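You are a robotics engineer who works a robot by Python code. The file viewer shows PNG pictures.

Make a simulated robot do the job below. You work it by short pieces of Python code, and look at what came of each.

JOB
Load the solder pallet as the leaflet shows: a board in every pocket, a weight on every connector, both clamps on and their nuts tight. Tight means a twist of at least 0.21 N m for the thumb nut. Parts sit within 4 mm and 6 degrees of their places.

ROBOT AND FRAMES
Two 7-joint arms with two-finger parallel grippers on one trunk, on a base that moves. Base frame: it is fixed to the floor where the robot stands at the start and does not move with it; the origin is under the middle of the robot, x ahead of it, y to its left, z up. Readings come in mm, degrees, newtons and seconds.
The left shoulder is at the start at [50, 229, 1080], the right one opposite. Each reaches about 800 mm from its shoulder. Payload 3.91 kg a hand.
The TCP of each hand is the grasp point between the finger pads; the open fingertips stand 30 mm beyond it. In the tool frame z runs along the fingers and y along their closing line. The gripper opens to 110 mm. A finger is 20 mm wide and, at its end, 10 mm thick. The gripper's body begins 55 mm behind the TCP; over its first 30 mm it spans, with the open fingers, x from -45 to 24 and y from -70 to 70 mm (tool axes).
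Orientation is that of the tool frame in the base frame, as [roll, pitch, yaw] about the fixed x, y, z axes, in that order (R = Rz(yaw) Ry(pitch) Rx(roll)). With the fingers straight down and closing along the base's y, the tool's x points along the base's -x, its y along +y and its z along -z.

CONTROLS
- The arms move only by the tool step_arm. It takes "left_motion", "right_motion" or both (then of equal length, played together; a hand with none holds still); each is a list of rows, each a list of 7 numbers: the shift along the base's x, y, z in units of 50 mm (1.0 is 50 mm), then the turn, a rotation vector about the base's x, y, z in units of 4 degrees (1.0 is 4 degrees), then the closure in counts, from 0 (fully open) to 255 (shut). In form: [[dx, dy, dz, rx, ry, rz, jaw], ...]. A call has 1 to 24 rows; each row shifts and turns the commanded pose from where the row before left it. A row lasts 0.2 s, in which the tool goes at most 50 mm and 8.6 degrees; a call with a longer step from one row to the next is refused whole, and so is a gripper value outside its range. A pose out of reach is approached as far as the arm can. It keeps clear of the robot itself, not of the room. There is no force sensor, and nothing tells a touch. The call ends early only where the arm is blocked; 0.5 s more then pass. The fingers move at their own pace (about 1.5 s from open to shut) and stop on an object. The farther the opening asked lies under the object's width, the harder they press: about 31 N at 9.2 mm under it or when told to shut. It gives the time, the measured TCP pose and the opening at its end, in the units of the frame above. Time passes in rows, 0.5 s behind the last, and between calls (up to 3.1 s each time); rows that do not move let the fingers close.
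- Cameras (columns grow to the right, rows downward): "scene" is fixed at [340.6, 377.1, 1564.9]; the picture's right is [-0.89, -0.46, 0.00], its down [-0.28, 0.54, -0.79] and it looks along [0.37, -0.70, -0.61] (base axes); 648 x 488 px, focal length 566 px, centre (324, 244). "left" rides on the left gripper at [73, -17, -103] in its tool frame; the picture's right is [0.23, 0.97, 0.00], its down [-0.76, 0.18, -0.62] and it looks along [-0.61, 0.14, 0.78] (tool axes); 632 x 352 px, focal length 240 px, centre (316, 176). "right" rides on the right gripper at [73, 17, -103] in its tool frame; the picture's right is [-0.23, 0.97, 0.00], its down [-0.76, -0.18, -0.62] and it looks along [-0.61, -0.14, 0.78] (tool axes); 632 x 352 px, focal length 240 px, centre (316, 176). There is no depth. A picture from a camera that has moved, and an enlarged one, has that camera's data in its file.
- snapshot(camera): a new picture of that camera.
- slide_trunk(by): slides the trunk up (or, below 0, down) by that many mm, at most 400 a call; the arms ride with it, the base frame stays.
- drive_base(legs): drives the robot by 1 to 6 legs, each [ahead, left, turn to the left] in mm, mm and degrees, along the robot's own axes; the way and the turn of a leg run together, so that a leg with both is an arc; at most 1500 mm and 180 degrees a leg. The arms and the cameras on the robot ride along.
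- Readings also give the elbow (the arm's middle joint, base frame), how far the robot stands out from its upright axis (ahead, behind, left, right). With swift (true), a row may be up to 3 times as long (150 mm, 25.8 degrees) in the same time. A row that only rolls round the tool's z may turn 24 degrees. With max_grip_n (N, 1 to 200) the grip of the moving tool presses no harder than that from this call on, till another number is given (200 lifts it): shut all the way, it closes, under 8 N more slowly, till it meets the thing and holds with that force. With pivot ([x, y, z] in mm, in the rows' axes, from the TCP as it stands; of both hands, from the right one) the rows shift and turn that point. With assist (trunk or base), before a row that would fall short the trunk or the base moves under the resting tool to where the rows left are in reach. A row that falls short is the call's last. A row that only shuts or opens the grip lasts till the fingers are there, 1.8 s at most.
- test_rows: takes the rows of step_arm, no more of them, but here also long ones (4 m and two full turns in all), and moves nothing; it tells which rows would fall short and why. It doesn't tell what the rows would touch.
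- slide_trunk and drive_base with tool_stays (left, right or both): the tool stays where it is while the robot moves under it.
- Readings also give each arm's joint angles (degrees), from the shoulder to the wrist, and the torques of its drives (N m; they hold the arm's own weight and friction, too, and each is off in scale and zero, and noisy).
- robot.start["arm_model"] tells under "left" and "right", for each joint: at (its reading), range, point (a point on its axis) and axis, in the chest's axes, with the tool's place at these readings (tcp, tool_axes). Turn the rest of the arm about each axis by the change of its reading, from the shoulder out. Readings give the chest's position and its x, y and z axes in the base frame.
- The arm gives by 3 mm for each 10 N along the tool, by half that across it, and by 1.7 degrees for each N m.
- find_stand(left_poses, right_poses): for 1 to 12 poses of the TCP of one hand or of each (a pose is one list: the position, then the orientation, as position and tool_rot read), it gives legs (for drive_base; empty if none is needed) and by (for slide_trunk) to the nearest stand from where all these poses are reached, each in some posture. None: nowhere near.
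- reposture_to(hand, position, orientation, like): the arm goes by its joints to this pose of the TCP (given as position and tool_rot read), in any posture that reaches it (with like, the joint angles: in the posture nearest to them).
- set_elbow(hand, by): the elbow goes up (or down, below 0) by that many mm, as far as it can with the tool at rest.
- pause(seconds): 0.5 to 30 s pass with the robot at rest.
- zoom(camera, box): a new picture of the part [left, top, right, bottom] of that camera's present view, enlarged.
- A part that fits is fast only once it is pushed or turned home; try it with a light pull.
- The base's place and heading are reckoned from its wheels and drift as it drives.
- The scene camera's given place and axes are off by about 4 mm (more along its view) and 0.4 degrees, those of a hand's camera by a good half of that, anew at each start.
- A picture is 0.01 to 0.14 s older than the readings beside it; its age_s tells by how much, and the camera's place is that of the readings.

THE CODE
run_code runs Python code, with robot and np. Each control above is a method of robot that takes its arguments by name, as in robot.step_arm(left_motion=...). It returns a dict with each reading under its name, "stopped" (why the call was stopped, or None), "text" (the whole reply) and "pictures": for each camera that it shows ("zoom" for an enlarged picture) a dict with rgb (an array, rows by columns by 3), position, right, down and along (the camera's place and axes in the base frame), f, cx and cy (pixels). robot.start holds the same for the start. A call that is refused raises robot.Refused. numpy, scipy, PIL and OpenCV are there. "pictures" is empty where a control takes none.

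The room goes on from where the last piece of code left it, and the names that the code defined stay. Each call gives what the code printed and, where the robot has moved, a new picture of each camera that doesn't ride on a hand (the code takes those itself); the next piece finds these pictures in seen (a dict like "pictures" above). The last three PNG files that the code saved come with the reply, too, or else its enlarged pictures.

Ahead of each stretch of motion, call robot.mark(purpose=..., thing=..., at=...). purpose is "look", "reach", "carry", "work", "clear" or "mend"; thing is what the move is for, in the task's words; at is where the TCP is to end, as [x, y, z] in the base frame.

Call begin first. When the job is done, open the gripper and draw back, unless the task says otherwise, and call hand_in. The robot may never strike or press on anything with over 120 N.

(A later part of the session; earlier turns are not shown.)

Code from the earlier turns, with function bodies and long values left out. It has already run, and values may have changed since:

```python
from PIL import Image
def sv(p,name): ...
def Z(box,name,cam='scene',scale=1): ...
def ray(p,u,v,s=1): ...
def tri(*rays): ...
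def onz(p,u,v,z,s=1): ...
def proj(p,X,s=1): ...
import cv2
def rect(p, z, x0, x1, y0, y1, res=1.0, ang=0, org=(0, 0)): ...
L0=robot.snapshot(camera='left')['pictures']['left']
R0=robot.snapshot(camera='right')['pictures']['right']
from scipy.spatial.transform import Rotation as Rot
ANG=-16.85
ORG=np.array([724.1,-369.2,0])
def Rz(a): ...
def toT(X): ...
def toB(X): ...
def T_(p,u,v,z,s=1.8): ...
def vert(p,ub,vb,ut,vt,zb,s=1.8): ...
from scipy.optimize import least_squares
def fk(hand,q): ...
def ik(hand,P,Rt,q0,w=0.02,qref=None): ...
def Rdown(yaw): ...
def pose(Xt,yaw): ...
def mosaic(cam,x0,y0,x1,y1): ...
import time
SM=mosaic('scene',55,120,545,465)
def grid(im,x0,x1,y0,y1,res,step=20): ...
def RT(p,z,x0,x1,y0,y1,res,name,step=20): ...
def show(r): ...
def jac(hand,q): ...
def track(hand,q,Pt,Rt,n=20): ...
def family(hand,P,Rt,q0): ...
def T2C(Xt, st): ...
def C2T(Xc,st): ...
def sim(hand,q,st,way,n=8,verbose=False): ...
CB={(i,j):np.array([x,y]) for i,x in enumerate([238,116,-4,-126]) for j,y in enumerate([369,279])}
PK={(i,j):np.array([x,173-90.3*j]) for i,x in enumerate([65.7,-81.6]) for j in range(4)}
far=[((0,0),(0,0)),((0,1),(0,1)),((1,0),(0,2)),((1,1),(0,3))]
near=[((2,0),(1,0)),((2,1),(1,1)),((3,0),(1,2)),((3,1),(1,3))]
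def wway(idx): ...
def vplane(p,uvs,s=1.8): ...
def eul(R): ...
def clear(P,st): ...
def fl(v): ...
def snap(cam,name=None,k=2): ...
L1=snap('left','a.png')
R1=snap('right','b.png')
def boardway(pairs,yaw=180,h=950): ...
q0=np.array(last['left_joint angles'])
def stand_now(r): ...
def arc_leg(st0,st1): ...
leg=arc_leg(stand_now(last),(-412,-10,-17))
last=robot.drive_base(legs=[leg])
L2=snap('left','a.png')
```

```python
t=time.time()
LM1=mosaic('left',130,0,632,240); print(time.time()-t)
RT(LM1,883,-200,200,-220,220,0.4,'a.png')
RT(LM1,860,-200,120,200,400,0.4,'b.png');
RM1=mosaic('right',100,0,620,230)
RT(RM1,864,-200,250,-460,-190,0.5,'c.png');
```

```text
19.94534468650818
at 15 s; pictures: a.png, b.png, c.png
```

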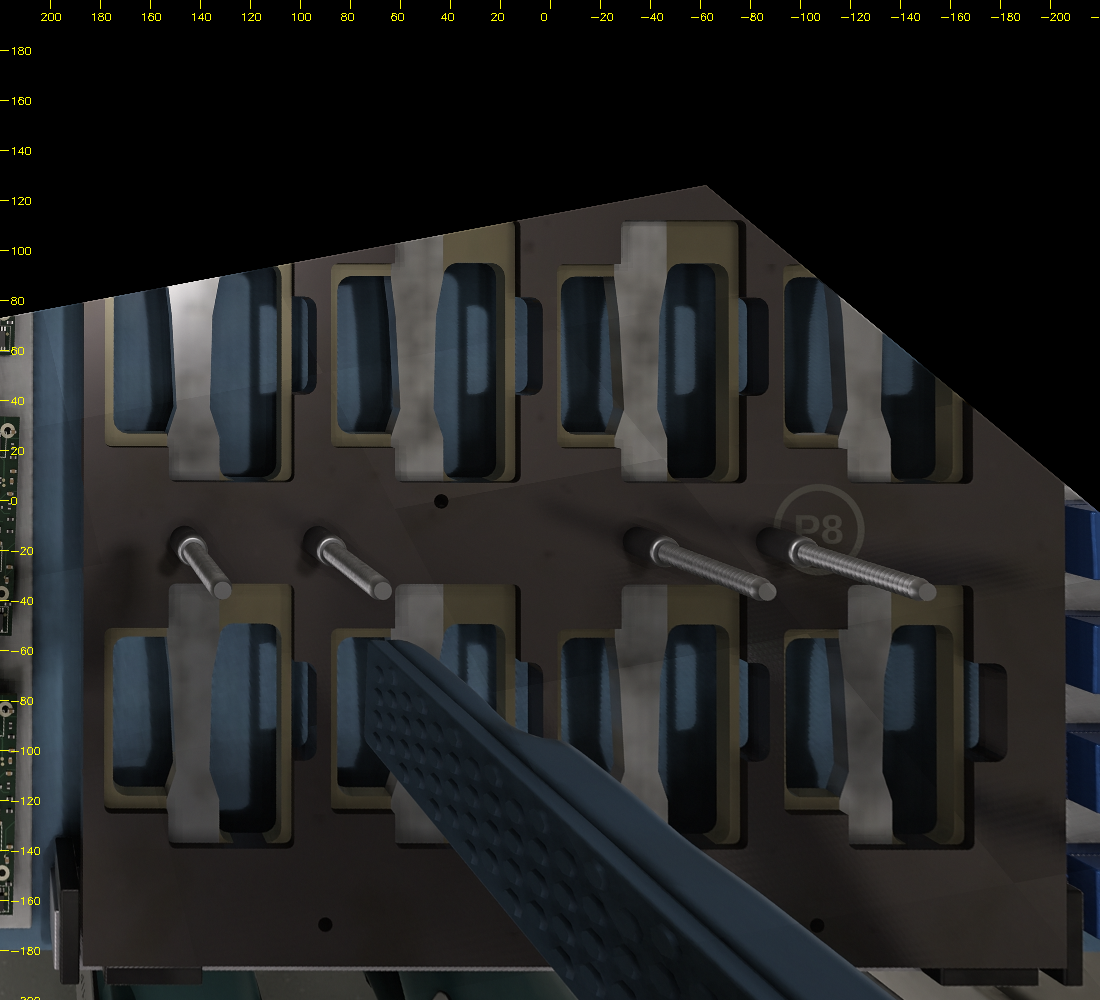

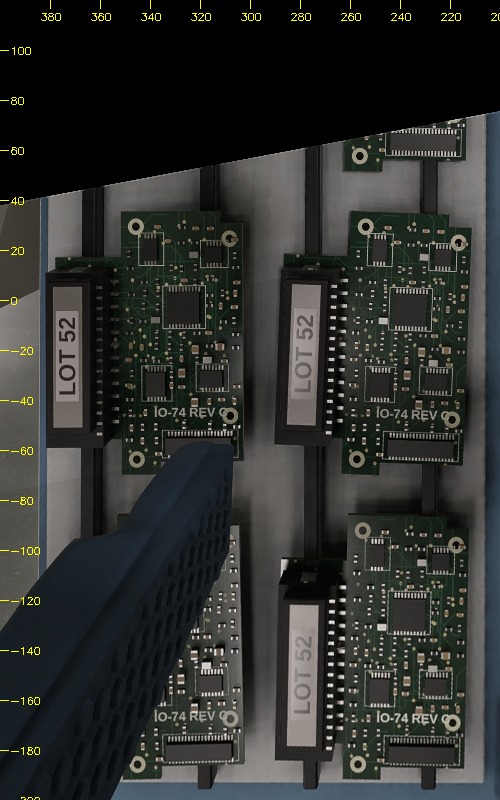

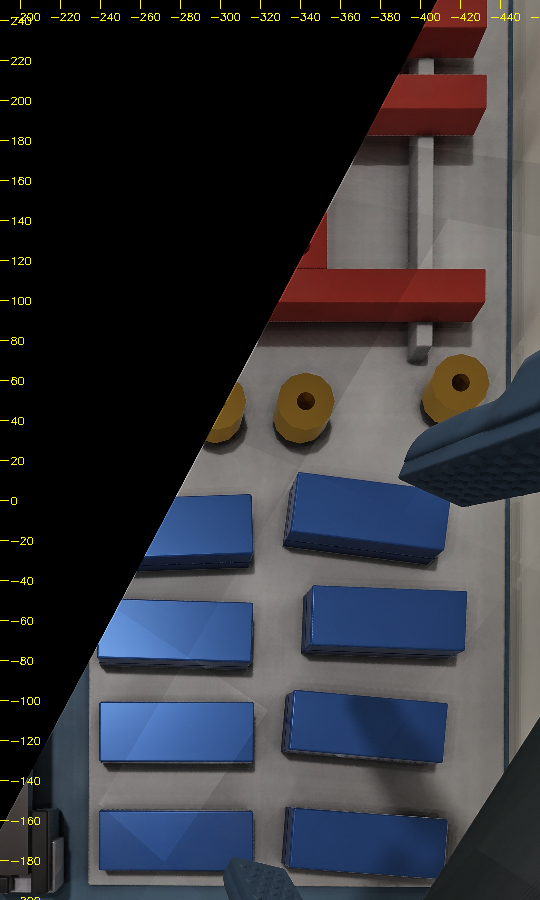

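```python
from scipy.ndimage import map_coordinates, gaussian_filter1d
np.set_printoptions(precision=2,suppress=True,linewidth=170)
def R2(a): a=np.radians(a); return np.array([[np.cos(a),-np.sin(a)],[np.sin(a),np.cos(a)]])
def ap(pose,P): return np.asarray(P,float)@R2(pose[2]).T+np.array(pose[:2])
def sample(p,XY,z):
    XY=np.asarray(XY); P=np.concatenate([XY,np.full(XY.shape[:-1]+(1,),z)],-1)
    uv=proj(p,toB(P)); H,W=p['rgb'].shape[:2]
    ok=(uv[...,0]>2)&(uv[...,0]<W-2)&(uv[...,1]>2)&(uv[...,1]<H-2)
    if 'mask' in p:
        ok&=p['mask'][np.clip(uv[...,1].astype(int),0,H-1),np.clip(uv[...,0].astype(int),0,W-1)]
    sh=uv.shape[:-1]; uv=(uv.reshape(-1,sh[-1],2)-0.5).astype(np.float32)
    return cv2.remap(p['rgb'],uv[...,0],uv[...,1],cv2.INTER_LINEAR).reshape(sh+(3,)).astype(float),ok
def edge_pts(p,segs,z,pose,search=1.5,piece=6,thr=0.25,first=True):
    out=[]; ts=np.arange(search+0.5,-search-0.5,-0.05)
    for k,(a,b,n) in enumerate(segs):
        a,b,n=map(lambda v:np.array(v,float),(a,b,n)); L=np.linalg.norm(b-a); m=max(1,int(round(L/piece)))
        for i in range(m):
            al=(i+np.linspace(0,1,25))/m; Q=a+(b-a)*al[:,None]
            XY=ap(pose,Q[:,None,:]+ts[None,:,None]*n)
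            v,ok=sample(p,XY,z)
            if not ok.all(): continue
            pr=np.log(v.mean(0)+12); g=np.linalg.norm(gaussian_filter1d(pr,3,axis=0,order=1),axis=1)/0.05
            g[:10]=0;g[-10:]=0
            pk=[j for j in range(11,len(g)-11) if g[j]>=g[j-1] and g[j]>g[j+1] and g[j]>max(thr,0.22*g.max())]
            if not pk: continue
            j=pk[0] if first else max(pk,key=lambda j:g[j])
            d=0.5*(g[j-1]-g[j+1])/(g[j-1]-2*g[j]+g[j+1]); t=ts[j]-0.05*d
            out.append((k,Q.mean(0),n,ap(pose,Q.mean(0)+t*n),t))
    return out
PM=dict(px=147.3,py=90.3,x0=14.6,x1=121.0,t0=28.6,t1=103.2,y0=110.4,y1=160.6,y2=186.2)
def pocket_segs(M,which=None):
    S=[]
    for i in range(2):
        for j in range(4):
            if which and (i,j) not in which: continue
            o=np.array([-i*M['px'],-j*M['py']])
            for a,b,n in [((M['x1'],M['y0']+4),(M['x1'],M['y1']-4),(1,0)),((M['x0'],M['y0']+4),(M['x0'],M['y1']-4),(-1,0)),
                          ((M['t1'],M['y1']+4),(M['t1'],M['y2']-4),(1,0)),((M['t0'],M['y1']+4),(M['t0'],M['y2']-4),(-1,0)),
                          ((M['t0']+4,M['y2']),(M['t1']-4,M['y2']),(0,1)),((M['t1']+3,M['y1']),(M['x1']-4,M['y1']),(0,1)),((M['x0']+4,M['y1']),(M['t0']-3,M['y1']),(0,1)),
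                          ((M['x0']+4,M['y0']),(46,M['y0']),(0,-1)),((93,M['y0']),(M['x1']-4,M['y0']),(0,-1))]:
                S.append((o+a,o+b,n))
    return S
def fit_edges(p,segs,z,pose,search=(3,1.2),fitz=True,**kw):
    pose=np.array(pose,float); C=toT(p['position'])
    for sr in search:
        E=edge_pts(p,segs,z,pose,sr,**kw)
        Q=np.array([e[1] for e in E]);N=np.array([e[2] for e in E]);X=np.array([e[3] for e in E])
        def f(v):
            Xs=C[:2]+(X-C[:2])*(C[2]-z-v[3])/(C[2]-z)
            return np.r_[((Xs-ap(v,Q))*(N@R2(v[2]).T)).sum(1),v[3]*(0.01 if fitz else 100)]
        r=least_squares(f,np.r_[pose,0],loss='cauchy',f_scale=0.2); pose=r.x[:3]; z=z+r.x[3]
    res=r.fun[:-1]
    return pose,z,len(E),np.median(abs(res)),E,res
for p,p0 in ((SM,(0,0,0)),(LM1,(-7,-8.3,0))):
    pose_,z_,n,med,E,res=fit_edges(p,pocket_segs(PM),883,p0); print(pose_,z_,n,med)
    ks=np.array([e[0] for e in E])
    print(' by edge',np.array([np.median(res[ks%9==k]) for k in range(9)]))
    print(np.array([[np.median(res[ks==9*i+k]) if (ks==9*i+k).any() else np.nan for k in range(9)] for i in range(8)]))
```

```text
[-0.03 -0.25 -0.06] 882.7301638055369 333 0.17745057104461698
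 by edge [-0.05 -0.07 -0.11  0.02 -0.02  0.12 -0.13 -0.01 -0.18]
[[ 0.39 -0.21  0.34 -0.2   0.56  0.61  0.33 -0.25 -0.47]
 [ 0.05 -0.04  0.05 -0.02  0.17  0.24  0.5  -0.03 -0.25]
 [-0.26  0.2  -0.25  0.19 -0.01  0.1  -0.09 -0.06 -0.23]
 [-0.58  0.34 -0.55  0.4  -0.01  0.2   0.05 -0.26 -0.45]
 [ 0.13 -0.14  0.05 -0.01  0.06  0.12 -0.16  0.21 -0.01]
 [ 0.01 -0.11 -0.08  0.01 -0.27 -0.17 -0.41  0.34  0.16]
 [-0.11 -0.14 -0.17  0.03 -0.4  -0.25 -0.45  0.28  0.11]
 [-0.25 -0.08 -0.29  0.05 -0.37 -0.11 -0.27 -0.   -0.15]]
[-7.1  -7.77  0.02] 883.5744287338182 266 0.14745551024143083
 by edge [ 0.17  0.03  0.21  0.08 -0.04  0.   -0.01 -0.08 -0.03]
[[  nan  0.02   nan  0.08 -0.1    nan -0.01 -0.07 -0.03]
 [  nan  0.24   nan  0.32 -0.09   nan -0.02 -0.08 -0.12]
 [  nan  0.48   nan  0.56 -0.03  0.11 -0.   -0.13 -0.26]
 [  nan  0.7    nan  0.8   0.08   nan  0.04 -0.19   nan]
 [ 0.45 -1.06  0.58 -1.07  0.21  0.08  0.2  -0.11 -0.11]
 [ 0.19 -0.91  0.35 -0.85  0.    0.   -0.01  0.   -0.02]
 [-0.03 -0.68  0.06   nan -0.17 -0.09   nan  0.27  0.08]
 [-0.18 -0.53 -0.08 -0.43 -0.23 -0.09 -0.42  0.36  0.06]]
at 15 s; pictures: none, as the robot has not moved
```

```python
ZP=883.0; DEP=3.0
def camT(p):
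    """camera in the bench frame: C, R (columns right, down, along)"""
    R=np.c_[p['right'],p['down'],p['along']]; U,_,V=np.linalg.svd(R); R=U@V
    return toT(p['position']),Rz(ANG).T@R
def setcam(p,C,R):
    q=dict(p); Rb=Rz(ANG)@R; q.update(position=toB(C),right=Rb[:,0],down=Rb[:,1],along=Rb[:,2]); return q
def corr(C,R,v): return C+v[:3],Rot.from_rotvec(np.radians(v[3:6])).as_matrix()@R
def pallet_meas(p,M,which,sr):
    C,R=camT(p); out=[]
    S=pocket_segs(M,which)
    for k,(a,b,n) in enumerate(S):
        side=-(C[:2]-(np.array(a)+b)/2)@np.array(n)*DEP/(C[2]-ZP)   # visible wall width
        z=ZP-DEP if side>0 else ZP
        if 0<side<0.25: continue
        for e in edge_pts(p,[(a,b,n)],z,(0,0,0),sr,first=False):
            d=(np.r_[e[3],z]-C)@R
            out.append((k,e[1],np.array(n,float),z,d/d[2]))
    return out
def edge_res(C,R,E,Q=None):
    D=np.array([e[4] for e in E])@R.T; z=np.array([e[3] for e in E])
    X=C[:2]+D[:,:2]*((z-C[2])/D[:,2])[:,None]
    if Q is None: Q=np.array([e[1] for e in E])
    return ((X-Q)*np.array([e[2] for e in E])).sum(1)
def fit6(p,which=None,srs=(2.5,1.0),M=None,rot_sig=0.5):
    M=M or PM
    for sr in srs:
        E=pallet_meas(p,M,which,sr); C,R=camT(p)
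        r=least_squares(lambda v:np.r_[edge_res(*corr(C,R,v),E),v[:3]*0.01,v[3:]*0.15/rot_sig],np.zeros(6),loss='cauchy',f_scale=0.15)
        p=setcam(p,*corr(C,R,r.x))
    res=r.fun[:len(E)]
    return p,E,res
def dcam(p,q):
    C,R=camT(p);C2,R2_=camT(q); return np.r_[C2-C,np.degrees(Rot.from_matrix(R2_@R.T).as_rotvec())]
LM1s=setcam(LM1,camT(LM1)[0]+[7.1,7.8,0],camT(LM1)[1])
fits=[]
for p,p0 in ((SM,SM),(LM1s,LM1)):
    q,E,res=fit6(p,rot_sig=5); fits.append(q); print(dcam(p0,q),len(E),np.median(abs(res)))
    ks=np.array([e[0] for e in E])
    print(np.array([[np.median(res[ks==9*i+k]) if (ks==9*i+k).any() else np.nan for k in range(9)] for i in range(8)]))
```

```text
[-0.44 -0.04 -5.01 -0.15 -0.16  0.03] 334 0.09207633116294289
[[ 0.22  0.19  0.08  0.29  0.29  0.28  0.21  0.03 -0.01]
 [ 0.11  0.21  0.01  0.31  0.03  0.03  0.52  0.16  0.17]
 [-0.01  0.31 -0.09  0.35 -0.04 -0.05  0.03  0.08  0.19]
 [-0.12  0.27 -0.19  0.4  -0.    0.07  0.19 -0.11  0.05]
 [ 0.03  0.04 -0.07  0.2   0.1   0.13  0.04  0.11  0.08]
 [ 0.06 -0.08 -0.06  0.11 -0.02  0.    0.01  0.1   0.14]
 [ 0.08 -0.22  0.    0.03 -0.01  0.04  0.11 -0.03  0.03]
 [ 0.1  -0.36  0.03 -0.08 -0.82  0.23  0.37 -0.35 -0.23]]
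[ 7.68  6.99  0.8   0.25  0.06 -0.04] 256 0.1287973930554056
[[  nan  0.24   nan  0.35  0.14   nan  0.16  0.08  0.14]
 [  nan  0.39   nan  0.52 -0.06   nan -0.    0.11  0.02]
 [  nan  0.52   nan  0.69  0.06  0.28  0.13 -0.16 -0.39]
 [  nan  0.69   nan  0.86 -0.08   nan  0.55 -0.71   nan]
 [ 0.15 -0.04  0.14  0.06  0.5   0.26  0.4  -0.03  0.03]
 [ 0.03 -0.12  0.07 -0.01  0.02  0.   -0.03   nan  0.21]
 [-0.05 -0.1  -0.05   nan -0.14  0.01   nan  0.31  0.08]
 [-0.11 -0.29 -0.05 -0.12 -0.61  0.37 -0.04  0.   -0.36]]
at 15 s; pictures: none, as the robot has not moved
```

```python
PM['off']=np.zeros((2,4,2))
def pocket_segs(M,which=None):
    S=[]
    for i in range(2):
        for j in range(4):
            o=np.array([-i*M['px'],-j*M['py']])+M['off'][i,j]
            for a,b,n in [((M['x1'],M['y0']+4),(M['x1'],M['y1']-4),(1,0)),((M['x0'],M['y0']+4),(M['x0'],M['y1']-4),(-1,0)),
                          ((M['t1'],M['y1']+4),(M['t1'],M['y2']-4),(1,0)),((M['t0'],M['y1']+4),(M['t0'],M['y2']-4),(-1,0)),
                          ((M['t0']+4,M['y2']),(M['t1']-4,M['y2']),(0,1)),((M['t1']+3,M['y1']),(M['x1']-4,M['y1']),(0,1)),((M['x0']+4,M['y1']),(M['t0']-3,M['y1']),(0,1)),
                          ((M['x0']+4,M['y0']),(46,M['y0']),(0,-1)),((93,M['y0']),(M['x1']-4,M['y0']),(0,-1))]:
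                S.append((o+a,o+b,n))
    return S
def pallet_meas(p,M,which,sr):
    C,R=camT(p); out=[]
    for k,(a,b,n) in enumerate(pocket_segs(M)):
        if which is not None and (k//36,(k//9)%4) not in which: continue
        side=-(C[:2]-(np.array(a)+b)/2)@np.array(n)*DEP/(C[2]-ZP)
        z=ZP-DEP if side>0 else ZP
        if 0<side<0.25: continue
        for e in edge_pts(p,[(a,b,n)],z,(0,0,0),sr,first=False):
            d=(np.r_[e[3],z]-C)@R
            out.append((k,e[1],np.array(n,float),z,d/d[2]))
    return out
keys=['x0','x1','t0','t1','y0','y1','y2']; ekey=[1,0,3,2,6,5,5,4,4]
def joint(pics,whichs=None):
    global PM,DEP
    Es=[pallet_meas(p,PM,None if whichs is None else whichs[i],1.0) for i,p in enumerate(pics)]; cams=[camT(p) for p in pics]
    def f(v):
        off=v[:16].reshape(8,2); dd=v[16:23]; dz=v[23]; out=[]
        for i,(E,(C,R)) in enumerate(zip(Es,cams)):
            ks=np.array([e[0] for e in E]); N=np.array([e[2] for e in E])
            Q=np.array([e[1] for e in E])+off[ks//9]+np.abs(N)*dd[np.array(ekey)[ks%9]][:,None]
            E2=[(e[0],e[1],e[2],e[3]-dz*(e[3]<ZP),e[4]) for e in E]
            w=v[24+6*i:30+6*i]
            out+=[edge_res(*corr(C,R,w),E2,Q),w[:3]*0.02,w[3:]*0.05]
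        return np.concatenate(out+[(off+PM['off'].reshape(8,2)).ravel()*0.2,dd*0.05])
    r=least_squares(f,np.zeros(24+6*len(pics)),loss='cauchy',f_scale=0.15); v=r.x
    PM['off']=PM['off']+v[:16].reshape(2,4,2); DEP+=v[23]
    for k,d in zip(keys,v[16:23]): PM[k]+=d
    print('med',np.median(abs(r.fun)))
    return [setcam(p,*corr(*cams[i],v[24+6*i:30+6*i])) for i,p in enumerate(pics)]
fits=joint(fits); fits=joint(fits)
print(PM,DEP); print(dcam(SM,fits[0]),dcam(LM1,fits[1]))
for q in fits:
    E=pallet_meas(q,PM,None,1.0); res=edge_res(*camT(q),E); ks=np.array([e[0] for e in E])
    print(np.array([[np.median(res[ks==9*i+k]) if (ks==9*i+k).any() else np.nan for k in range(9)] for i in range(8)]))
```

```text
med 0.015024247167275462
med 0.01567013251735716
{'px': 147.3, 'py': 90.3, 'x0': np.float64(14.911991420341492), 'x1': np.float64(120.61229043471924), 't0': np.float64(28.703574729145043), 't1': np.float64(102.85874666233545), 'y0': np.float64(109.96527253027888), 'y1': np.float64(160.4366178981624), 'y2': np.float64(186.0467836388765), 'off': array([[[-0.6 ,  0.37],
        [-0.61,  0.12],
        [-0.64, -0.11],
        [-0.67, -0.37]],

       [[ 0.64,  0.38],
        [ 0.63,  0.13],
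        [ 0.61, -0.13],
        [ 0.62, -0.38]]])} 2.9596402295365074
[ 8.01  5.29 -6.4  -0.48  0.2  -0.26] [ 5.76  8.35  0.22 -0.03 -0.25  0.13]
[[ 0.03  0.    0.    0.02  0.02 -0.02  0.   -0.02 -0.  ]
 [ 0.01  0.01  0.01  0.01  0.01 -0.02  0.5   0.02  0.02]
 [-0.01  0.08  0.01  0.02  0.01 -0.02 -0.    0.02  0.02]
 [ 0.    0.01  0.    0.03  0.02 -0.02  0.05 -0.02  0.  ]
 [-0.02 -0.01 -0.01 -0.    0.01 -0.03 -0.02 -0.    0.01]
 [-0.01 -0.02 -0.03 -0.01  0.01 -0.03 -0.01  0.    0.03]
 [ 0.   -0.07  0.01 -0.02  0.01 -0.01  0.01  0.01  0.01]
 [-0.02 -0.02 -0.02 -0.01 -0.02  0.02  0.03 -0.01 -0.01]]
[[  nan  0.01   nan  0.01 -0.03   nan -0.05 -0.01  0.01]
 [  nan  0.01   nan  0.   -0.01   nan -0.   -0.01 -0.02]
 [ 0.15  0.71   nan -0.02  0.   -0.    0.01 -0.   -0.03]
 [  nan -0.02   nan -0.05 -0.54   nan  0.05 -0.02   nan]
 [ 0.01  0.02  0.02 -0.    0.01 -0.04 -0.05 -0.01 -0.  ]
 [-0.02 -0.    0.01 -0.02  0.01  0.01 -0.01   nan  0.01]
 [-0.01  0.07 -0.03   nan  0.02  0.03   nan  0.02  0.  ]
 [-0.   -0.02  0.01 -0.01 -0.59  0.1   0.02  0.01 -0.02]]
at 15 s; pictures: none, as the robot has not moved
```

```python
PM.update(px=146.05,py=90.55,off=np.zeros((2,4,2)))
for k in ('x0','x1','t0','t1'): PM[k]=float(PM[k])-0.63
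for k in ('y0','y1','y2'): PM[k]=float(PM[k])+0.375
DEP=3.0; print(PM)
SC,LC1=fits
def patch(p,c,z,half=5,res=0.1,ang=0):
    t=np.arange(-half,half+res/2,res); G=np.stack(np.meshgrid(t,t,indexing='ij'),-1)
    v,ok=sample(p,ap((c[0],c[1],ang),G),z); return v,ok,t
def ring(p,c,z,sr=3,ro=3.0,ri=1.5):
    v,ok,t=patch(p,c,z,half=sr+ro+0.7)
    if not ok.all(): return None,0
    g=v[...,0].astype(np.float32)
    tt=np.arange(-ro-0.6,ro+0.65,0.1); rr=np.hypot(*np.meshgrid(tt,tt))
    T=cv2.GaussianBlur(((rr<ro)&(rr>ri)).astype(np.float32),(0,0),1)
    m=cv2.matchTemplate(g,T,cv2.TM_CCOEFF_NORMED); i,j=np.unravel_index(m.argmax(),m.shape)
    if min(i,j)==0 or max(i,j)==m.shape[0]-1: return None,0
    di=0.5*(m[i-1,j]-m[i+1,j])/(m[i-1,j]-2*m[i,j]+m[i+1,j]); dj=0.5*(m[i,j-1]-m[i,j+1])/(m[i,j-1]-2*m[i,j]+m[i,j+1])
    h=(len(tt)-1)/2*0.1
    return np.array([c[0]+t[0]+(i+di)*0.1+h,c[1]+t[0]+(j+dj)*0.1+h]),m.max()
def rayT(p,X):
    C,_=camT(p); d=np.array(X,float)-C; return C,d/np.linalg.norm(d)
RT(SC,857,-200,320,200,400,0.5,'a.png')
RT(LC1,857,-70,60,215,305,0.12,'b.png',10)
RT(SC,857,-70,60,215,305,0.12,'c.png',10);
```

```text
{'px': 146.05, 'py': 90.55, 'x0': 14.281991420341491, 'x1': 119.98229043471925, 't0': 28.073574729145044, 't1': 102.22874666233545, 'y0': 110.34027253027888, 'y1': 160.8116178981624, 'y2': 186.4217836388765, 'off': array([[[0., 0.],
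        [0., 0.],
        [0., 0.],
        [0., 0.]],

       [[0., 0.],
        [0., 0.],
        [0., 0.],
        [0., 0.]]])}
at 15 s; pictures: a.png, b.png, c.png
```

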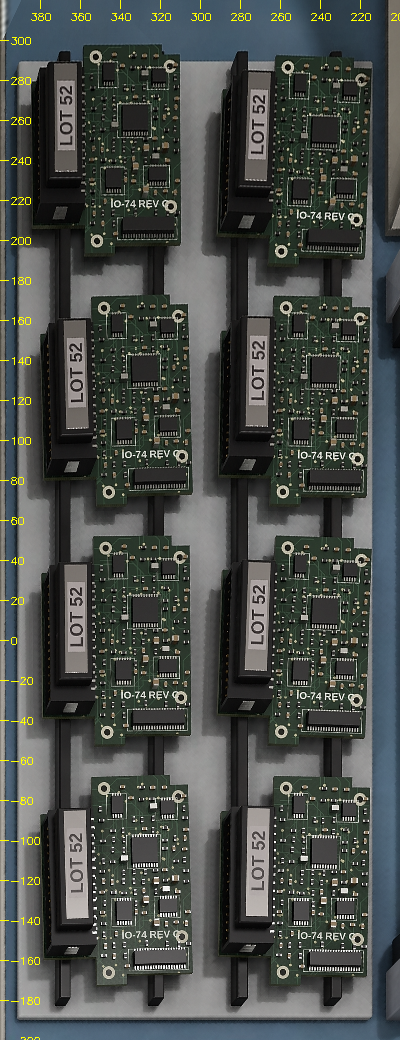

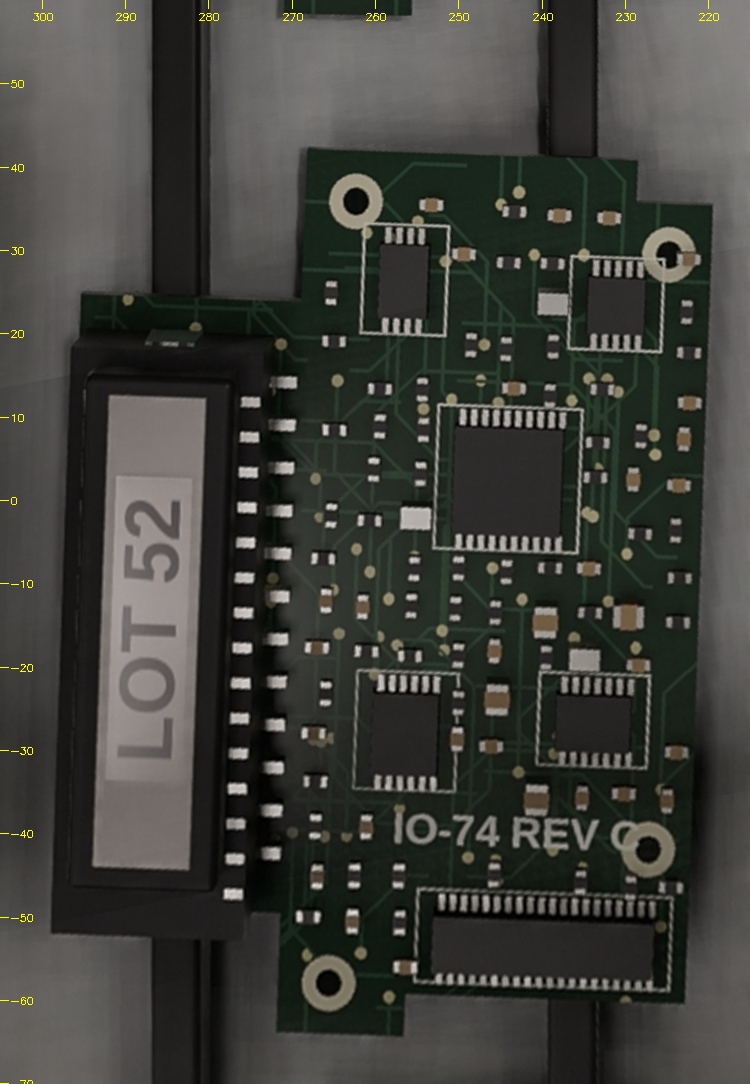

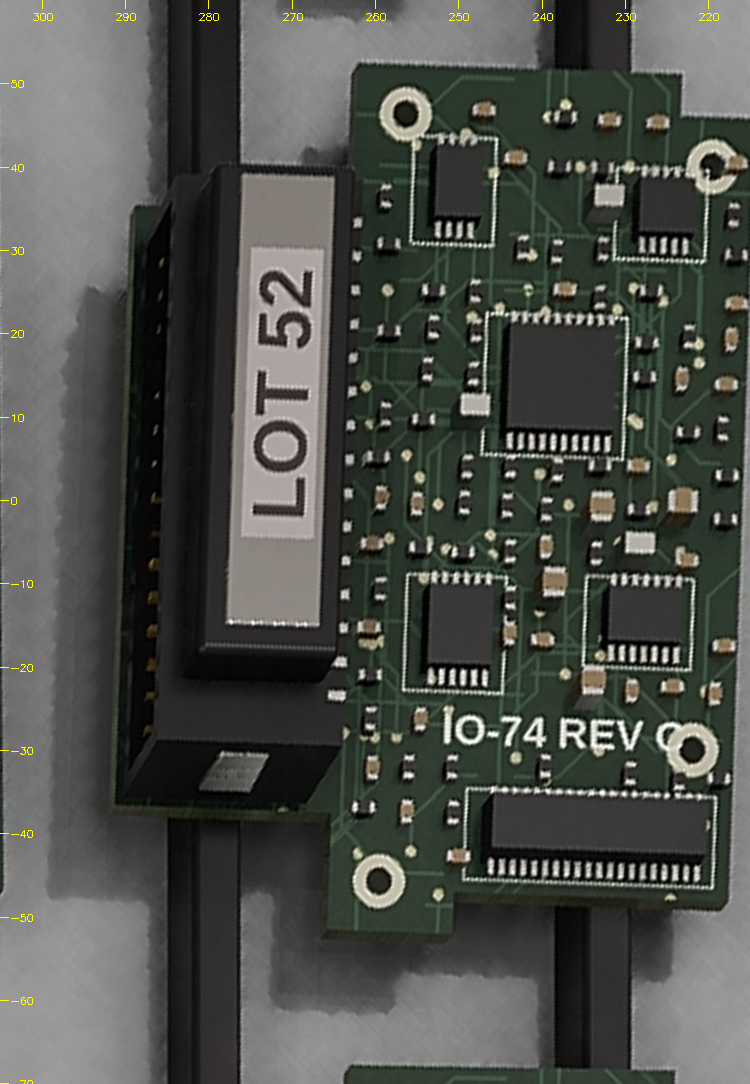

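```python
def px(c,r,x1=60,y1=305,res=0.12): return np.array([x1-r*res,y1-c*res])
def tr2(a,b,z=857): return tri(rayT(LC1,[*px(*a),z]),rayT(SC,[*px(*b),z]))
for a,b in [((356,201),(406,114)),((669,255),(712,167)),((648,849),(692,749)),((329,983),(379,881))]:
    A,_=ring(LC1,px(*a),857);B,_=ring(SC,px(*b),857); print(tri(rayT(LC1,[*A,857]),rayT(SC,[*B,857])))
print('label',tr2((109,395),(242,174)),tr2((206,398),(335,176)),tr2((92,866),(227,624)),tr2((189,869),(319,627)))
print('housing',tr2((51,932),(154,739)),tr2((243,938),(342,745)))
# studs: from the rectified pictures (z=883, uncorrected cameras)
def pxo(p,pc,c,r):
    X=toB([200-r*0.4,220-c*0.4,883]); uv=proj(p,X); o,d=ray(pc,*uv); return toT(o),d@Rz(ANG)
for a,b in [((222,590),(246,420)),((383,591),(388,420)),((767,592),(730,421)),((927,592),(871,422))]:
    print('stud',tri(pxo(LM1,LC1,*a),pxo(SM,SC,*b)))
```

```text
(array([ 37.72, 261.26, 866.76]), array([0., 0.]))
(array([ 31.58, 224.96, 866.72]), array([0.02, 0.02]))
(array([-37.47, 227.29, 866.7 ]), array([0.01, 0.01]))
(array([-53.04, 264.45, 866.74]), array([0.01, 0.01]))
label (array([ 18.72, 286.99, 880.29]), array([0., 0.])) (array([ 18.41, 276.25, 880.38]), array([0., 0.])) (array([-33.4 , 288.8 , 880.24]), array([0.1, 0.1])) (array([-33.74, 278.1 , 880.21]), array([0.08, 0.08]))
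housing (array([-42.97, 294.74, 875.24]), array([0.17, 0.17])) (array([-43.68, 272.96, 875.34]), array([0., 0.]))
stud (array([ -8.95, 154.23, 928.01]), array([0.17, 0.17]))
stud (array([ -8.96, 101.09, 928.25]), array([0.09, 0.09]))
stud (array([ -9.05, -26.66, 928.3 ]), array([0.03, 0.03]))
stud (array([ -9.  , -79.91, 928.11]), array([0.09, 0.09]))
at 15 s; pictures: none, as the robot has not moved
```

```python
ZB=866.73
rw=np.array([[37.72,261.26],[31.58,224.96],[-37.47,227.29],[-53.04,264.45]])
b0=np.array([-7.5,282.53,1.95])
b0[2]=-b0[2]*-1
# outline guess in board frame
def inv(pose,P): return (np.asarray(P,float)-np.array(pose[:2]))@R2(pose[2])
Cl=camT(LC1)[0]
def fromL(c,r,z=ZB): 
    X=px(c,r); return Cl[:2]+(X-Cl[:2])*(Cl[2]-z)/(Cl[2]-857)
a,b=fromL(713,205),fromL(685,1003); b0[2]=np.degrees(np.arctan2(*(a-b)[::-1])); print(b0)
for n,cr in dict(farL=(307,148),farR=(638,161),notch=(713,205),nearR=(685,1003),nearL=(276,1032),nearM=(403,1035),tabfar=(81,292),tabin=(301,298),tabnear=(280,912)).items(): print(n,inv(b0,fromL(*cr)))
print(inv(b0,rw))
```

```text
[ -7.5  282.53  -2.01]
farL [ 51.83 -13.83]
farR [ 51.67 -52.27]
notch [ 46.88 -61.15]
nearR [-45.78 -61.15]
nearL [-50.8  -13.84]
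nearM [-50.63 -28.58]
tabfar [34.22 11.79]
tabin [ 34.41 -13.75]
tabnear [-36.87 -13.81]
[[ 45.94 -19.67]
 [ 41.07 -56.16]
 [-28.01 -56.26]
 [-44.88 -19.67]]
at 15 s; pictures: none, as the robot has not moved
```

```python
RINGS=np.array([[45.94,-19.67],[41.07,-56.16],[-28.01,-56.26],[-44.88,-19.67]])
def rigid(Q,X):
    q=Q.mean(0);x=X.mean(0);H=(Q-q).T@(X-x); a=np.degrees(np.arctan2(H[0,1]-H[1,0],H[0,0]+H[1,1]))
    return np.r_[x-R2(a)@q,a]
def board_pose(p,pose,z,srs=(4,1.5),fitz=True,use=(0,1,2,3),thr=0.6):
    pose=np.array(pose,float); C=camT(p)[0]
    for sr in srs:
        m=[(i,)+ring(p,ap(pose,RINGS[i]),z,sr) for i in use]
        m=[a for a in m if a[1] is not None and a[2]>thr]
        if len(m)<2: return None
        Q=RINGS[[a[0] for a in m]];X=np.array([a[1] for a in m])
        if fitz:
            k=np.sqrt(((Q-Q.mean(0))**2).sum()/((X-X.mean(0))**2).sum()); X=C[:2]+(X-C[:2])*k; z=C[2]-(C[2]-z)*k
        pose=rigid(Q,X)
    return pose,z,[a[0] for a in m],np.abs(ap(pose,Q)-X).max()
BD={}
for k,c in CB.items():
    r=board_pose(SC,(c[0]-2,c[1]+2,-1),ZB,srs=(8,1.5),fitz=False); BD[k]=r[0]; print(k,r)
zf1=Z([195,95,255,150],'a.png',cam='left',scale=1.8)
zf2=Z([380,135,440,190],'b.png',cam='left',scale=1.8)
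```

```text
(0, 0) (array([233.71, 375.26,   0.36]), 866.73, [0, 1, 2, 3], np.float64(0.028595055768846578))
(0, 1) (array([229.4 , 282.49,  -2.04]), 866.73, [0, 1, 2, 3], np.float64(0.02423486493131577))
(1, 0) (array([109.45, 370.31,   1.48]), 866.73, [0, 1, 2, 3], np.float64(0.015197169318042825))
(1, 1) (array([110.51, 282.52,  -1.02]), 866.73, [0, 1, 2, 3], np.float64(0.02642635023227058))
(2, 0) (array([ -8.55, 370.33,   0.48]), 866.73, [0, 1, 2, 3], np.float64(0.03041517140168537))
(2, 1) (array([ -7.5 , 282.52,  -2.03]), 866.73, [0, 1, 2, 3], np.float64(0.023342031651324646))
(3, 0) (array([-127.42,  370.33,    1.48]), 866.73, [0, 1, 2, 3], np.float64(0.04022705981813601))
(3, 1) (array([-126.36,  282.53,   -1.01]), 866.73, [0, 1, 2, 3], np.float64(0.0325944899127677))
at 15 s; pictures: a.png, b.png
```

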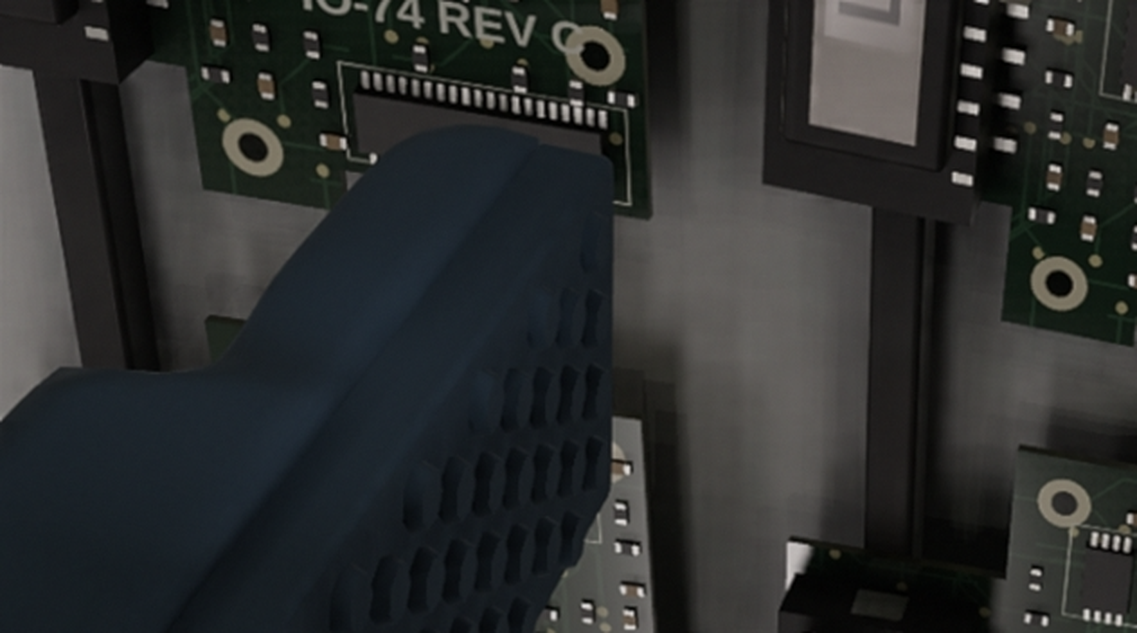

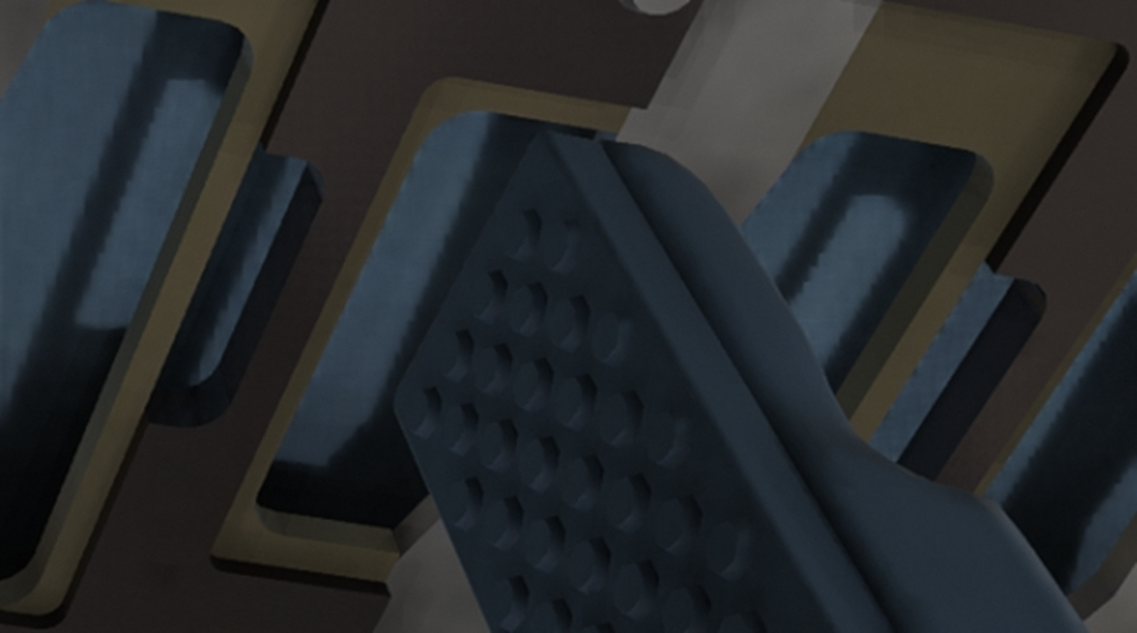

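```python
def toolT(r,h):
    return toT(r[h+'_position']),Rz(ANG).T@Rot.from_euler('xyz',r[h+'_tool_rot'],degrees=True).as_matrix()
Pt,Rt=toolT(last,'left'); C,R=camT(LM1)
print('cam in tool',(C-Pt)@Rt, '\n',np.round(Rt.T@R,4).tolist())
def nomcam(sg):
    pos=np.array([73,sg*17,-103.]); 
    return pos
c_nom=(C-Pt)@Rt; R_nom=Rt.T@R
def camdir(p,u,v,s=1.8): return np.array([(u/s-p['cx'])/p['f'],(v/s-p['cy'])/p['f'],1])
obs=[(camdir(zf1,614,156),(10,-55.1,30)),(camdir(zf1,610,500),(-10,-55.1,30)),(camdir(zf2,545,129),(10,55.1,30)),(camdir(zf2,391,402),(-10,55.1,30))]
for d,X in obs:
    D=R_nom@d; print(X,c_nom+D*(30-c_nom[2])/D[2])
```

```text
cam in tool [  71.78  -17.54 -101.63] 
 [[0.2271, -0.7605, -0.6083], [0.9739, 0.1772, 0.1421], [-0.0003, -0.6247, 0.7809]]
(10, -55.1, 30) [  6.2  -53.55  30.  ]
(-10, -55.1, 30) [-13.86 -53.64  30.  ]
(10, 55.1, 30) [ 6.37 58.18 30.  ]
(-10, 55.1, 30) [-13.22  57.97  30.  ]
at 15 s; pictures: none, as the robot has not moved
```

```python
r=robot.snapshot(camera='left'); print(r.keys()); print(r['text']); print({k:v for k,v in r['pictures']['left'].items() if k!='rgb'})
print(last['left_position'],last['left_tool_rot'],LM1['position'],zf1['position'],zf2['position'],L2['position'])
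for p,rr in ((L0,robot.start),):
    Pt,Rt=toolT(rr,'left'); C,R=camT(p); print((C-Pt)@Rt,np.round(Rt.T@R,4).tolist())
    Pt,Rt=toolT(rr,'right'); C,R=camT(R0); print((C-Pt)@Rt,np.round(Rt.T@R,4).tolist())
```

```text
dict_keys(['stopped', 'text', 'taken', 'pictures'])
taken
{'position': array([ 868.8, -181.8, 1151.1]), 'right': array([-0.11, -0.99,  0.  ]), 'down': array([-0.78,  0.09,  0.62]), 'along': array([-0.62,  0.07, -0.78]), 'f': 239.6, 'cx': 316.0, 'cy': 176.0, 'age_s': 0.023}
[795.2, -174.8, 1049.5] [179.9, 0.0, -19.3] [ 868.8 -181.8 1151.1] [ 868.8 -181.8 1151.1] [ 868.8 -181.8 1151.1] [ 868.8 -181.8 1151.1]
[  72.78  -16.47 -102.56] [[0.2273, -0.7619, -0.6065], [0.9738, 0.1776, 0.1418], [-0.0003, -0.6229, 0.7823]]
[  74.98   17.32 -102.3 ] [[-0.2283, -0.7609, -0.6074], [0.9736, -0.1793, -0.1413], [-0.0014, -0.6236, 0.7817]]
at 15 s; pictures: none, as the robot has not moved
```

```python
def nat(p):
    """picture with its camera in the bench frame"""
    R=np.c_[p['right'],p['down'],p['along']]; U,_,V=np.linalg.svd(R); R=Rz(ANG).T@U@V
    q=dict(p); q.update(position=toT(p['position']),right=R[:,0],down=R[:,1],along=R[:,2]); return q
SC=nat(SC); LC1=nat(LC1); LM1n=nat(LM1); RM1n=nat(RM1)
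def camT(p): return np.array(p['position'],float),np.c_[p['right'],p['down'],p['along']]
def setcam(p,C,R):
    q=dict(p); q.update(position=np.array(C),right=R[:,0],down=R[:,1],along=R[:,2]); return q
def sample(p,XY,z):
    XY=np.asarray(XY); P=np.concatenate([XY,np.full(XY.shape[:-1]+(1,),z)],-1)
    uv=proj(p,P); H,W=p['rgb'].shape[:2]
    ok=(uv[...,0]>2)&(uv[...,0]<W-2)&(uv[...,1]>2)&(uv[...,1]<H-2)
    sh=uv.shape[:-1]; uv=(uv.reshape(-1,sh[-1],2)-0.5).astype(np.float32)
    return cv2.remap(p['rgb'],uv[...,0],uv[...,1],cv2.INTER_LINEAR).reshape(sh+(3,)).astype(float),ok
def RT(p,z,x0,x1,y0,y1,res,name,step=20,lines=(),gain=1.0):
    im=rect(p,z,x0,x1,y0,y1,res)
    if gain!=1: im=(255*(im/255.)**(1/gain)).astype(np.uint8)
    im=grid(im,x0,x1,y0,y1,res,step)
    for a,b in lines:
        cv2.line(im,(int(round((y1-a[1])/res*16)),int(round((x1-a[0])/res*16))),(int(round((y1-b[1])/res*16)),int(round((x1-b[0])/res*16))),(255,0,255),1,cv2.LINE_AA,4)
    Image.fromarray(im).save(name); return im
def mosaic(cam,x0,y0,x1,y1,k=4):
    base=robot.snapshot(camera=cam)['pictures'][cam]
    H,W=base['rgb'].shape[:2]
    big=cv2.resize(base['rgb'],(W*k,H*k),interpolation=cv2.INTER_CUBIC)
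    bw,bh=W/k,H/k
    nx=int(np.ceil((x1-x0-4)/(bw-4))); ny=int(np.ceil((y1-y0-4)/(bh-4)))
    for i in range(nx):
        for j in range(ny):
            l=min(x0+i*(bw-4),W-bw); t=min(y0+j*(bh-4),H-bh)
            p=robot.zoom(camera=cam,box=[l,t,l+bw,t+bh])['pictures']['zoom']
            a=base['f']*k/p['f']
            M=np.array([[a,0,base['cx']*k-a*p['cx']+0.5*a-0.5],[0,a,base['cy']*k-a*p['cy']+0.5*a-0.5]])
            w=cv2.warpAffine(p['rgb'],M,(W*k,H*k),flags=cv2.INTER_CUBIC)
            m=np.zeros(p['rgb'].shape[:2],np.uint8); m[3:-3,3:-3]=1
            m=cv2.warpAffine(m,M,(W*k,H*k),flags=cv2.INTER_NEAREST)>0
            big[m]=w[m]
    out=dict(base); out.update(rgb=big,f=base['f']*k,cx=base['cx']*k,cy=base['cy']*k)
    return nat(out)
# nominal mounts
def mount(sg):
    c=np.array([73,sg*17,-103.]); al=np.array([-0.6065,-sg*0.1418,0.7823]); rt=np.array([-sg*0.2275,0.9738,0]); al/=np.linalg.norm(al); rt-=al*(rt@al); rt/=np.linalg.norm(rt)
    return c,np.c_[rt,np.cross(al,rt),al]
NOM={'left':mount(-1),'right':mount(1)}
CAL={}
def calib(hand,dR,obs):
    Rc=dR@NOM[hand][1]
    def f(c):
        o=[]
        for d,X in obs:
            D=Rc@d; o.append((c+D*(X[2]-c[2])/D[2]-X)[:2])
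        return np.concatenate(o)
    r=least_squares(f,NOM[hand][0]); CAL[hand]=(r.x,Rc); print('mount',r.x,r.fun)
obsL=obs
Rtool=camT(LM1n)[1]@NOM['left'][1].T
e=Rot.from_matrix(camT(LC1)[1]@camT(LM1n)[1].T).as_rotvec(); e[2]=0
calib('left',Rot.from_rotvec(Rtool.T@e).as_matrix(),obsL)
def tool_from(p,hand):
    C,R=camT(p); Rt=R@CAL[hand][1].T; return C-Rt@CAL[hand][0],Rt
def yawof(Rt): return np.degrees(np.arctan2(-Rt[1,0],-Rt[0,0]))
def tilt(Rt): return np.degrees(Rt[:2,2])
P,Rt=tool_from(LC1,'left'); print(P,yawof(Rt),tilt(Rt)); Pr,Rr=toolT(last,'left'); print(Pr,yawof(Rr),tilt(Rr))
```

```text
mount [  73.61  -19.49 -100.5 ] [-0.37 -0.02 -0.11 -0.07 -0.12  0.18  0.6  -0.09]
[  15.34  212.94 1051.03] 177.652911722474 [-0.13 -0.14]
[  11.7   206.66 1049.5 ] 177.55 [-0.  -0.1]
at 15 s; pictures: none, as the robot has not moved
```

```python
ORG=ORG-Rz(ANG)@np.array([3.6,6.3,1.0])
CMD={'left':[np.array(P),np.array(Rt)],'right':list(toolT(last,'right'))}
JAW={'left':0,'right':0}
def cnt(w): return float(np.clip(255*(1-w/110.),0,255))
from scipy.spatial.transform import Slerp
def plan(hand,way,v=40,rmax=8.0):
    """way: list of dict(p, R, w, v, blend); returns rows in bench frame as (pos, R, jaw)"""
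    P0,R0_=CMD[hand]; jaw=JAW[hand]
    pts=[P0]+[np.array(w['p'],float) for w in way]; Rs=[R0_]
    for w in way: Rs.append(w.get('R',Rs[-1]))
    # dense path with time stamps (in rows)
    T=[0];
    for i,w in enumerate(way):
        d=np.linalg.norm(pts[i+1]-pts[i]); a=np.degrees(Rot.from_matrix(Rs[i+1]@Rs[i].T).magnitude())
        T.append(T[-1]+max(d/w.get('v',v),a/w.get('r',rmax),w.get('n',0),1e-3))
    n=max(1,int(np.ceil(T[-1]-1e-6))); T=np.array(T)*n/T[-1]
    sl=Slerp(T,Rot.from_matrix(np.array(Rs))); out=[]
    for k in range(1,n+1):
        t=min(k,T[-1]); p=np.array([np.interp(t,T,[q[j] for q in pts]) for j in range(3)])
        i=min(np.searchsorted(T,t-0.5)-1,len(way)-1)
        for w in way[:max(i,0)+1]:
            if 'w' in w: jaw=cnt(w['w'])
        out.append((p,sl(t).as_matrix(),jaw))
    return out
def torows(hand,seq):
    P0,R0_=CMD[hand]; rows=[]
    for p,R,j in seq:
        rows.append(fl(np.r_[Rz(ANG)@(p-P0)/50,Rz(ANG)@np.degrees(Rot.from_matrix(R@R0_.T).as_rotvec())/4,j])); P0,R0_=p,R
    return rows
def predict(hand,seq,q=None,st=None,verbose=True):
    st=st or stand_now(last); q=np.array(last[hand+'_joint angles'] if q is None else q); worst=np.full(3,1e9); err=0; qs=[]
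    for p,R,j in seq:
        q,o=track(hand,q,T2C(p,st),Rz(-st[2])@R,2); worst=np.minimum(worst,clear(o[-1][1],st)); err=max(err,o[-1][2]); qs.append(q)
    if verbose: print('pred clear(cab,wall,tab)',worst.round(0),'err',round(err,1),'q',q.round(0),'elbow',C2T(o[-1][1][3],st).round(0))
    return q,worst,err
def run(hand,seq,**kw):
    global last
    for i in range(0,len(seq),24):
        part=seq[i:i+24]
        last=robot.step_arm(**{hand+'_motion':torows(hand,part)},**kw)
        CMD[hand]=[np.array(part[-1][0]),part[-1][1]]; JAW[hand]=part[-1][2]
        if last['stopped']: print('STOPPED',last['stopped']); print(last['text']); raise RuntimeError('stopped')
    P,R=toolT(last,hand)
    print(hand,'cmd',CMD[hand][0],'read-cmd',P-CMD[hand][0],np.degrees(Rot.from_matrix(R@CMD[hand][1].T).as_rotvec()),'w',last[hand+'_gripper_width'],'q',np.round(last[hand+'_joint angles']),'el',toT(last[hand+'_elbow']).round(0),'t',last['time_s'],'chest',last['chest position'][2])
def mark(purpose,thing,p): robot.mark(purpose=purpose,thing=thing,at=fl(toB(p)))
b=BD[(0,0)]
seq=plan('left',[dict(p=[150,300,985],R=Rdown(180+b[2]),w=36),dict(p=[b[0],b[1],935])])
print(len(seq),stand_now(last)); predict('left',seq)
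st=stand_now(last)
fam=family('left',T2C(CMD['left'][0],st),Rz(-st[2])@CMD['left'][1],last['left_joint angles'])
for k,qq,e in fam[-4:]:
    print(qq,C2T(e,st)); q1,_,_=predict('left',seq,qq)
    print(sim('left',q1,st,boardway(far),6)[1:3])
q1,_,_=predict('left',seq);print(sim('left',q1,st,boardway(far),6)[1:3])
```

```text
8 (np.float64(-421.0236428494828), np.float64(2.1368361508427647), -17.15, 1274.9)
pred clear(cab,wall,tab) [ 38. 589. 185.] err 0.0 q [  53.   47.  -36.   41. -124.   87.    1.] elbow [ -65.  362. 1154.]
[  36.29   72.17  -36.44  123.67 -101.13   98.79   58.24] [-147.29  462.4  1198.81]
pred clear(cab,wall,tab) [ 31. 589. 185.] err 0.0 q [  55.   49.  -44.   41. -118.   85.    2.] elbow [ -64.  367. 1163.]
(array([  6.07, 298.03, 122.87]), np.float64(0.6485109859077152))
[  31.93   70.05  -30.86  123.67 -102.54  101.36   57.69] [-148.56  459.05 1186.04]
pred clear(cab,wall,tab) [ 34. 589. 185.] err 0.0 q [  54.   48.  -40.   41. -121.   86.    2.] elbow [ -65.  364. 1158.]
(array([  7.72, 298.03, 114.89]), np.float64(0.6411011376635646))
[  24.73   64.22  -20.52  123.67 -106.31  107.79   55.98] [-151.62  447.66 1154.56]
pred clear(cab,wall,tab) [ 41. 589. 185.] err 0.0 q [  52.   46.  -33.   41. -126.   87.    0.] elbow [ -65.  359. 1151.]
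(array([ 12.42, 298.04, 101.76]), np.float64(0.6176930739649394))
[  22.11   60.54  -15.98  123.67 -108.74  111.6    54.71] [-153.34  438.88 1136.45]
pred clear(cab,wall,tab) [ 45. 589. 178.] err 0.0 q [  51.   46.  -30.   41. -129.   88.   -0.] elbow [ -66.  356. 1147.]
(array([ 15.45, 298.04,  96.06]), np.float64(0.6037569044141434))
pred clear(cab,wall,tab) [ 38. 589. 185.] err 0.0 q [  53.   47.  -36.   41. -124.   87.    1.] elbow [ -65.  362. 1154.]
(array([  9.85, 298.04, 107.92]), np.float64(0.630354685693887))
at 15 s; pictures: none, as the robot has not moved
```

```python
mark('reach','board',[b[0],b[1],899.3])
run('left',seq)
LA=mosaic('left',150,0,480,230)
r=board_pose(LA,b,ZB); print(r, 'true',b)
Image.fromarray(LA['rgb'][:920,600:1920]).save('a.png')
```

```text
left cmd [233.71 375.26 935.  ] read-cmd [-2.36 -0.42  0.4 ] [-0.1  -0.3  -0.21] w 35.6 q [  51.   49.  -36.   44. -122.   86.    2.] el [ -67.  368. 1153.] t 16.6 chest 1275.0
(array([234.05, 375.43,   0.33]), np.float64(867.4363760710773), [0, 1, 2, 3], np.float64(0.10097671648719597)) true [233.71 375.26   0.36]
at 17 s; pictures: scene, a.png
```

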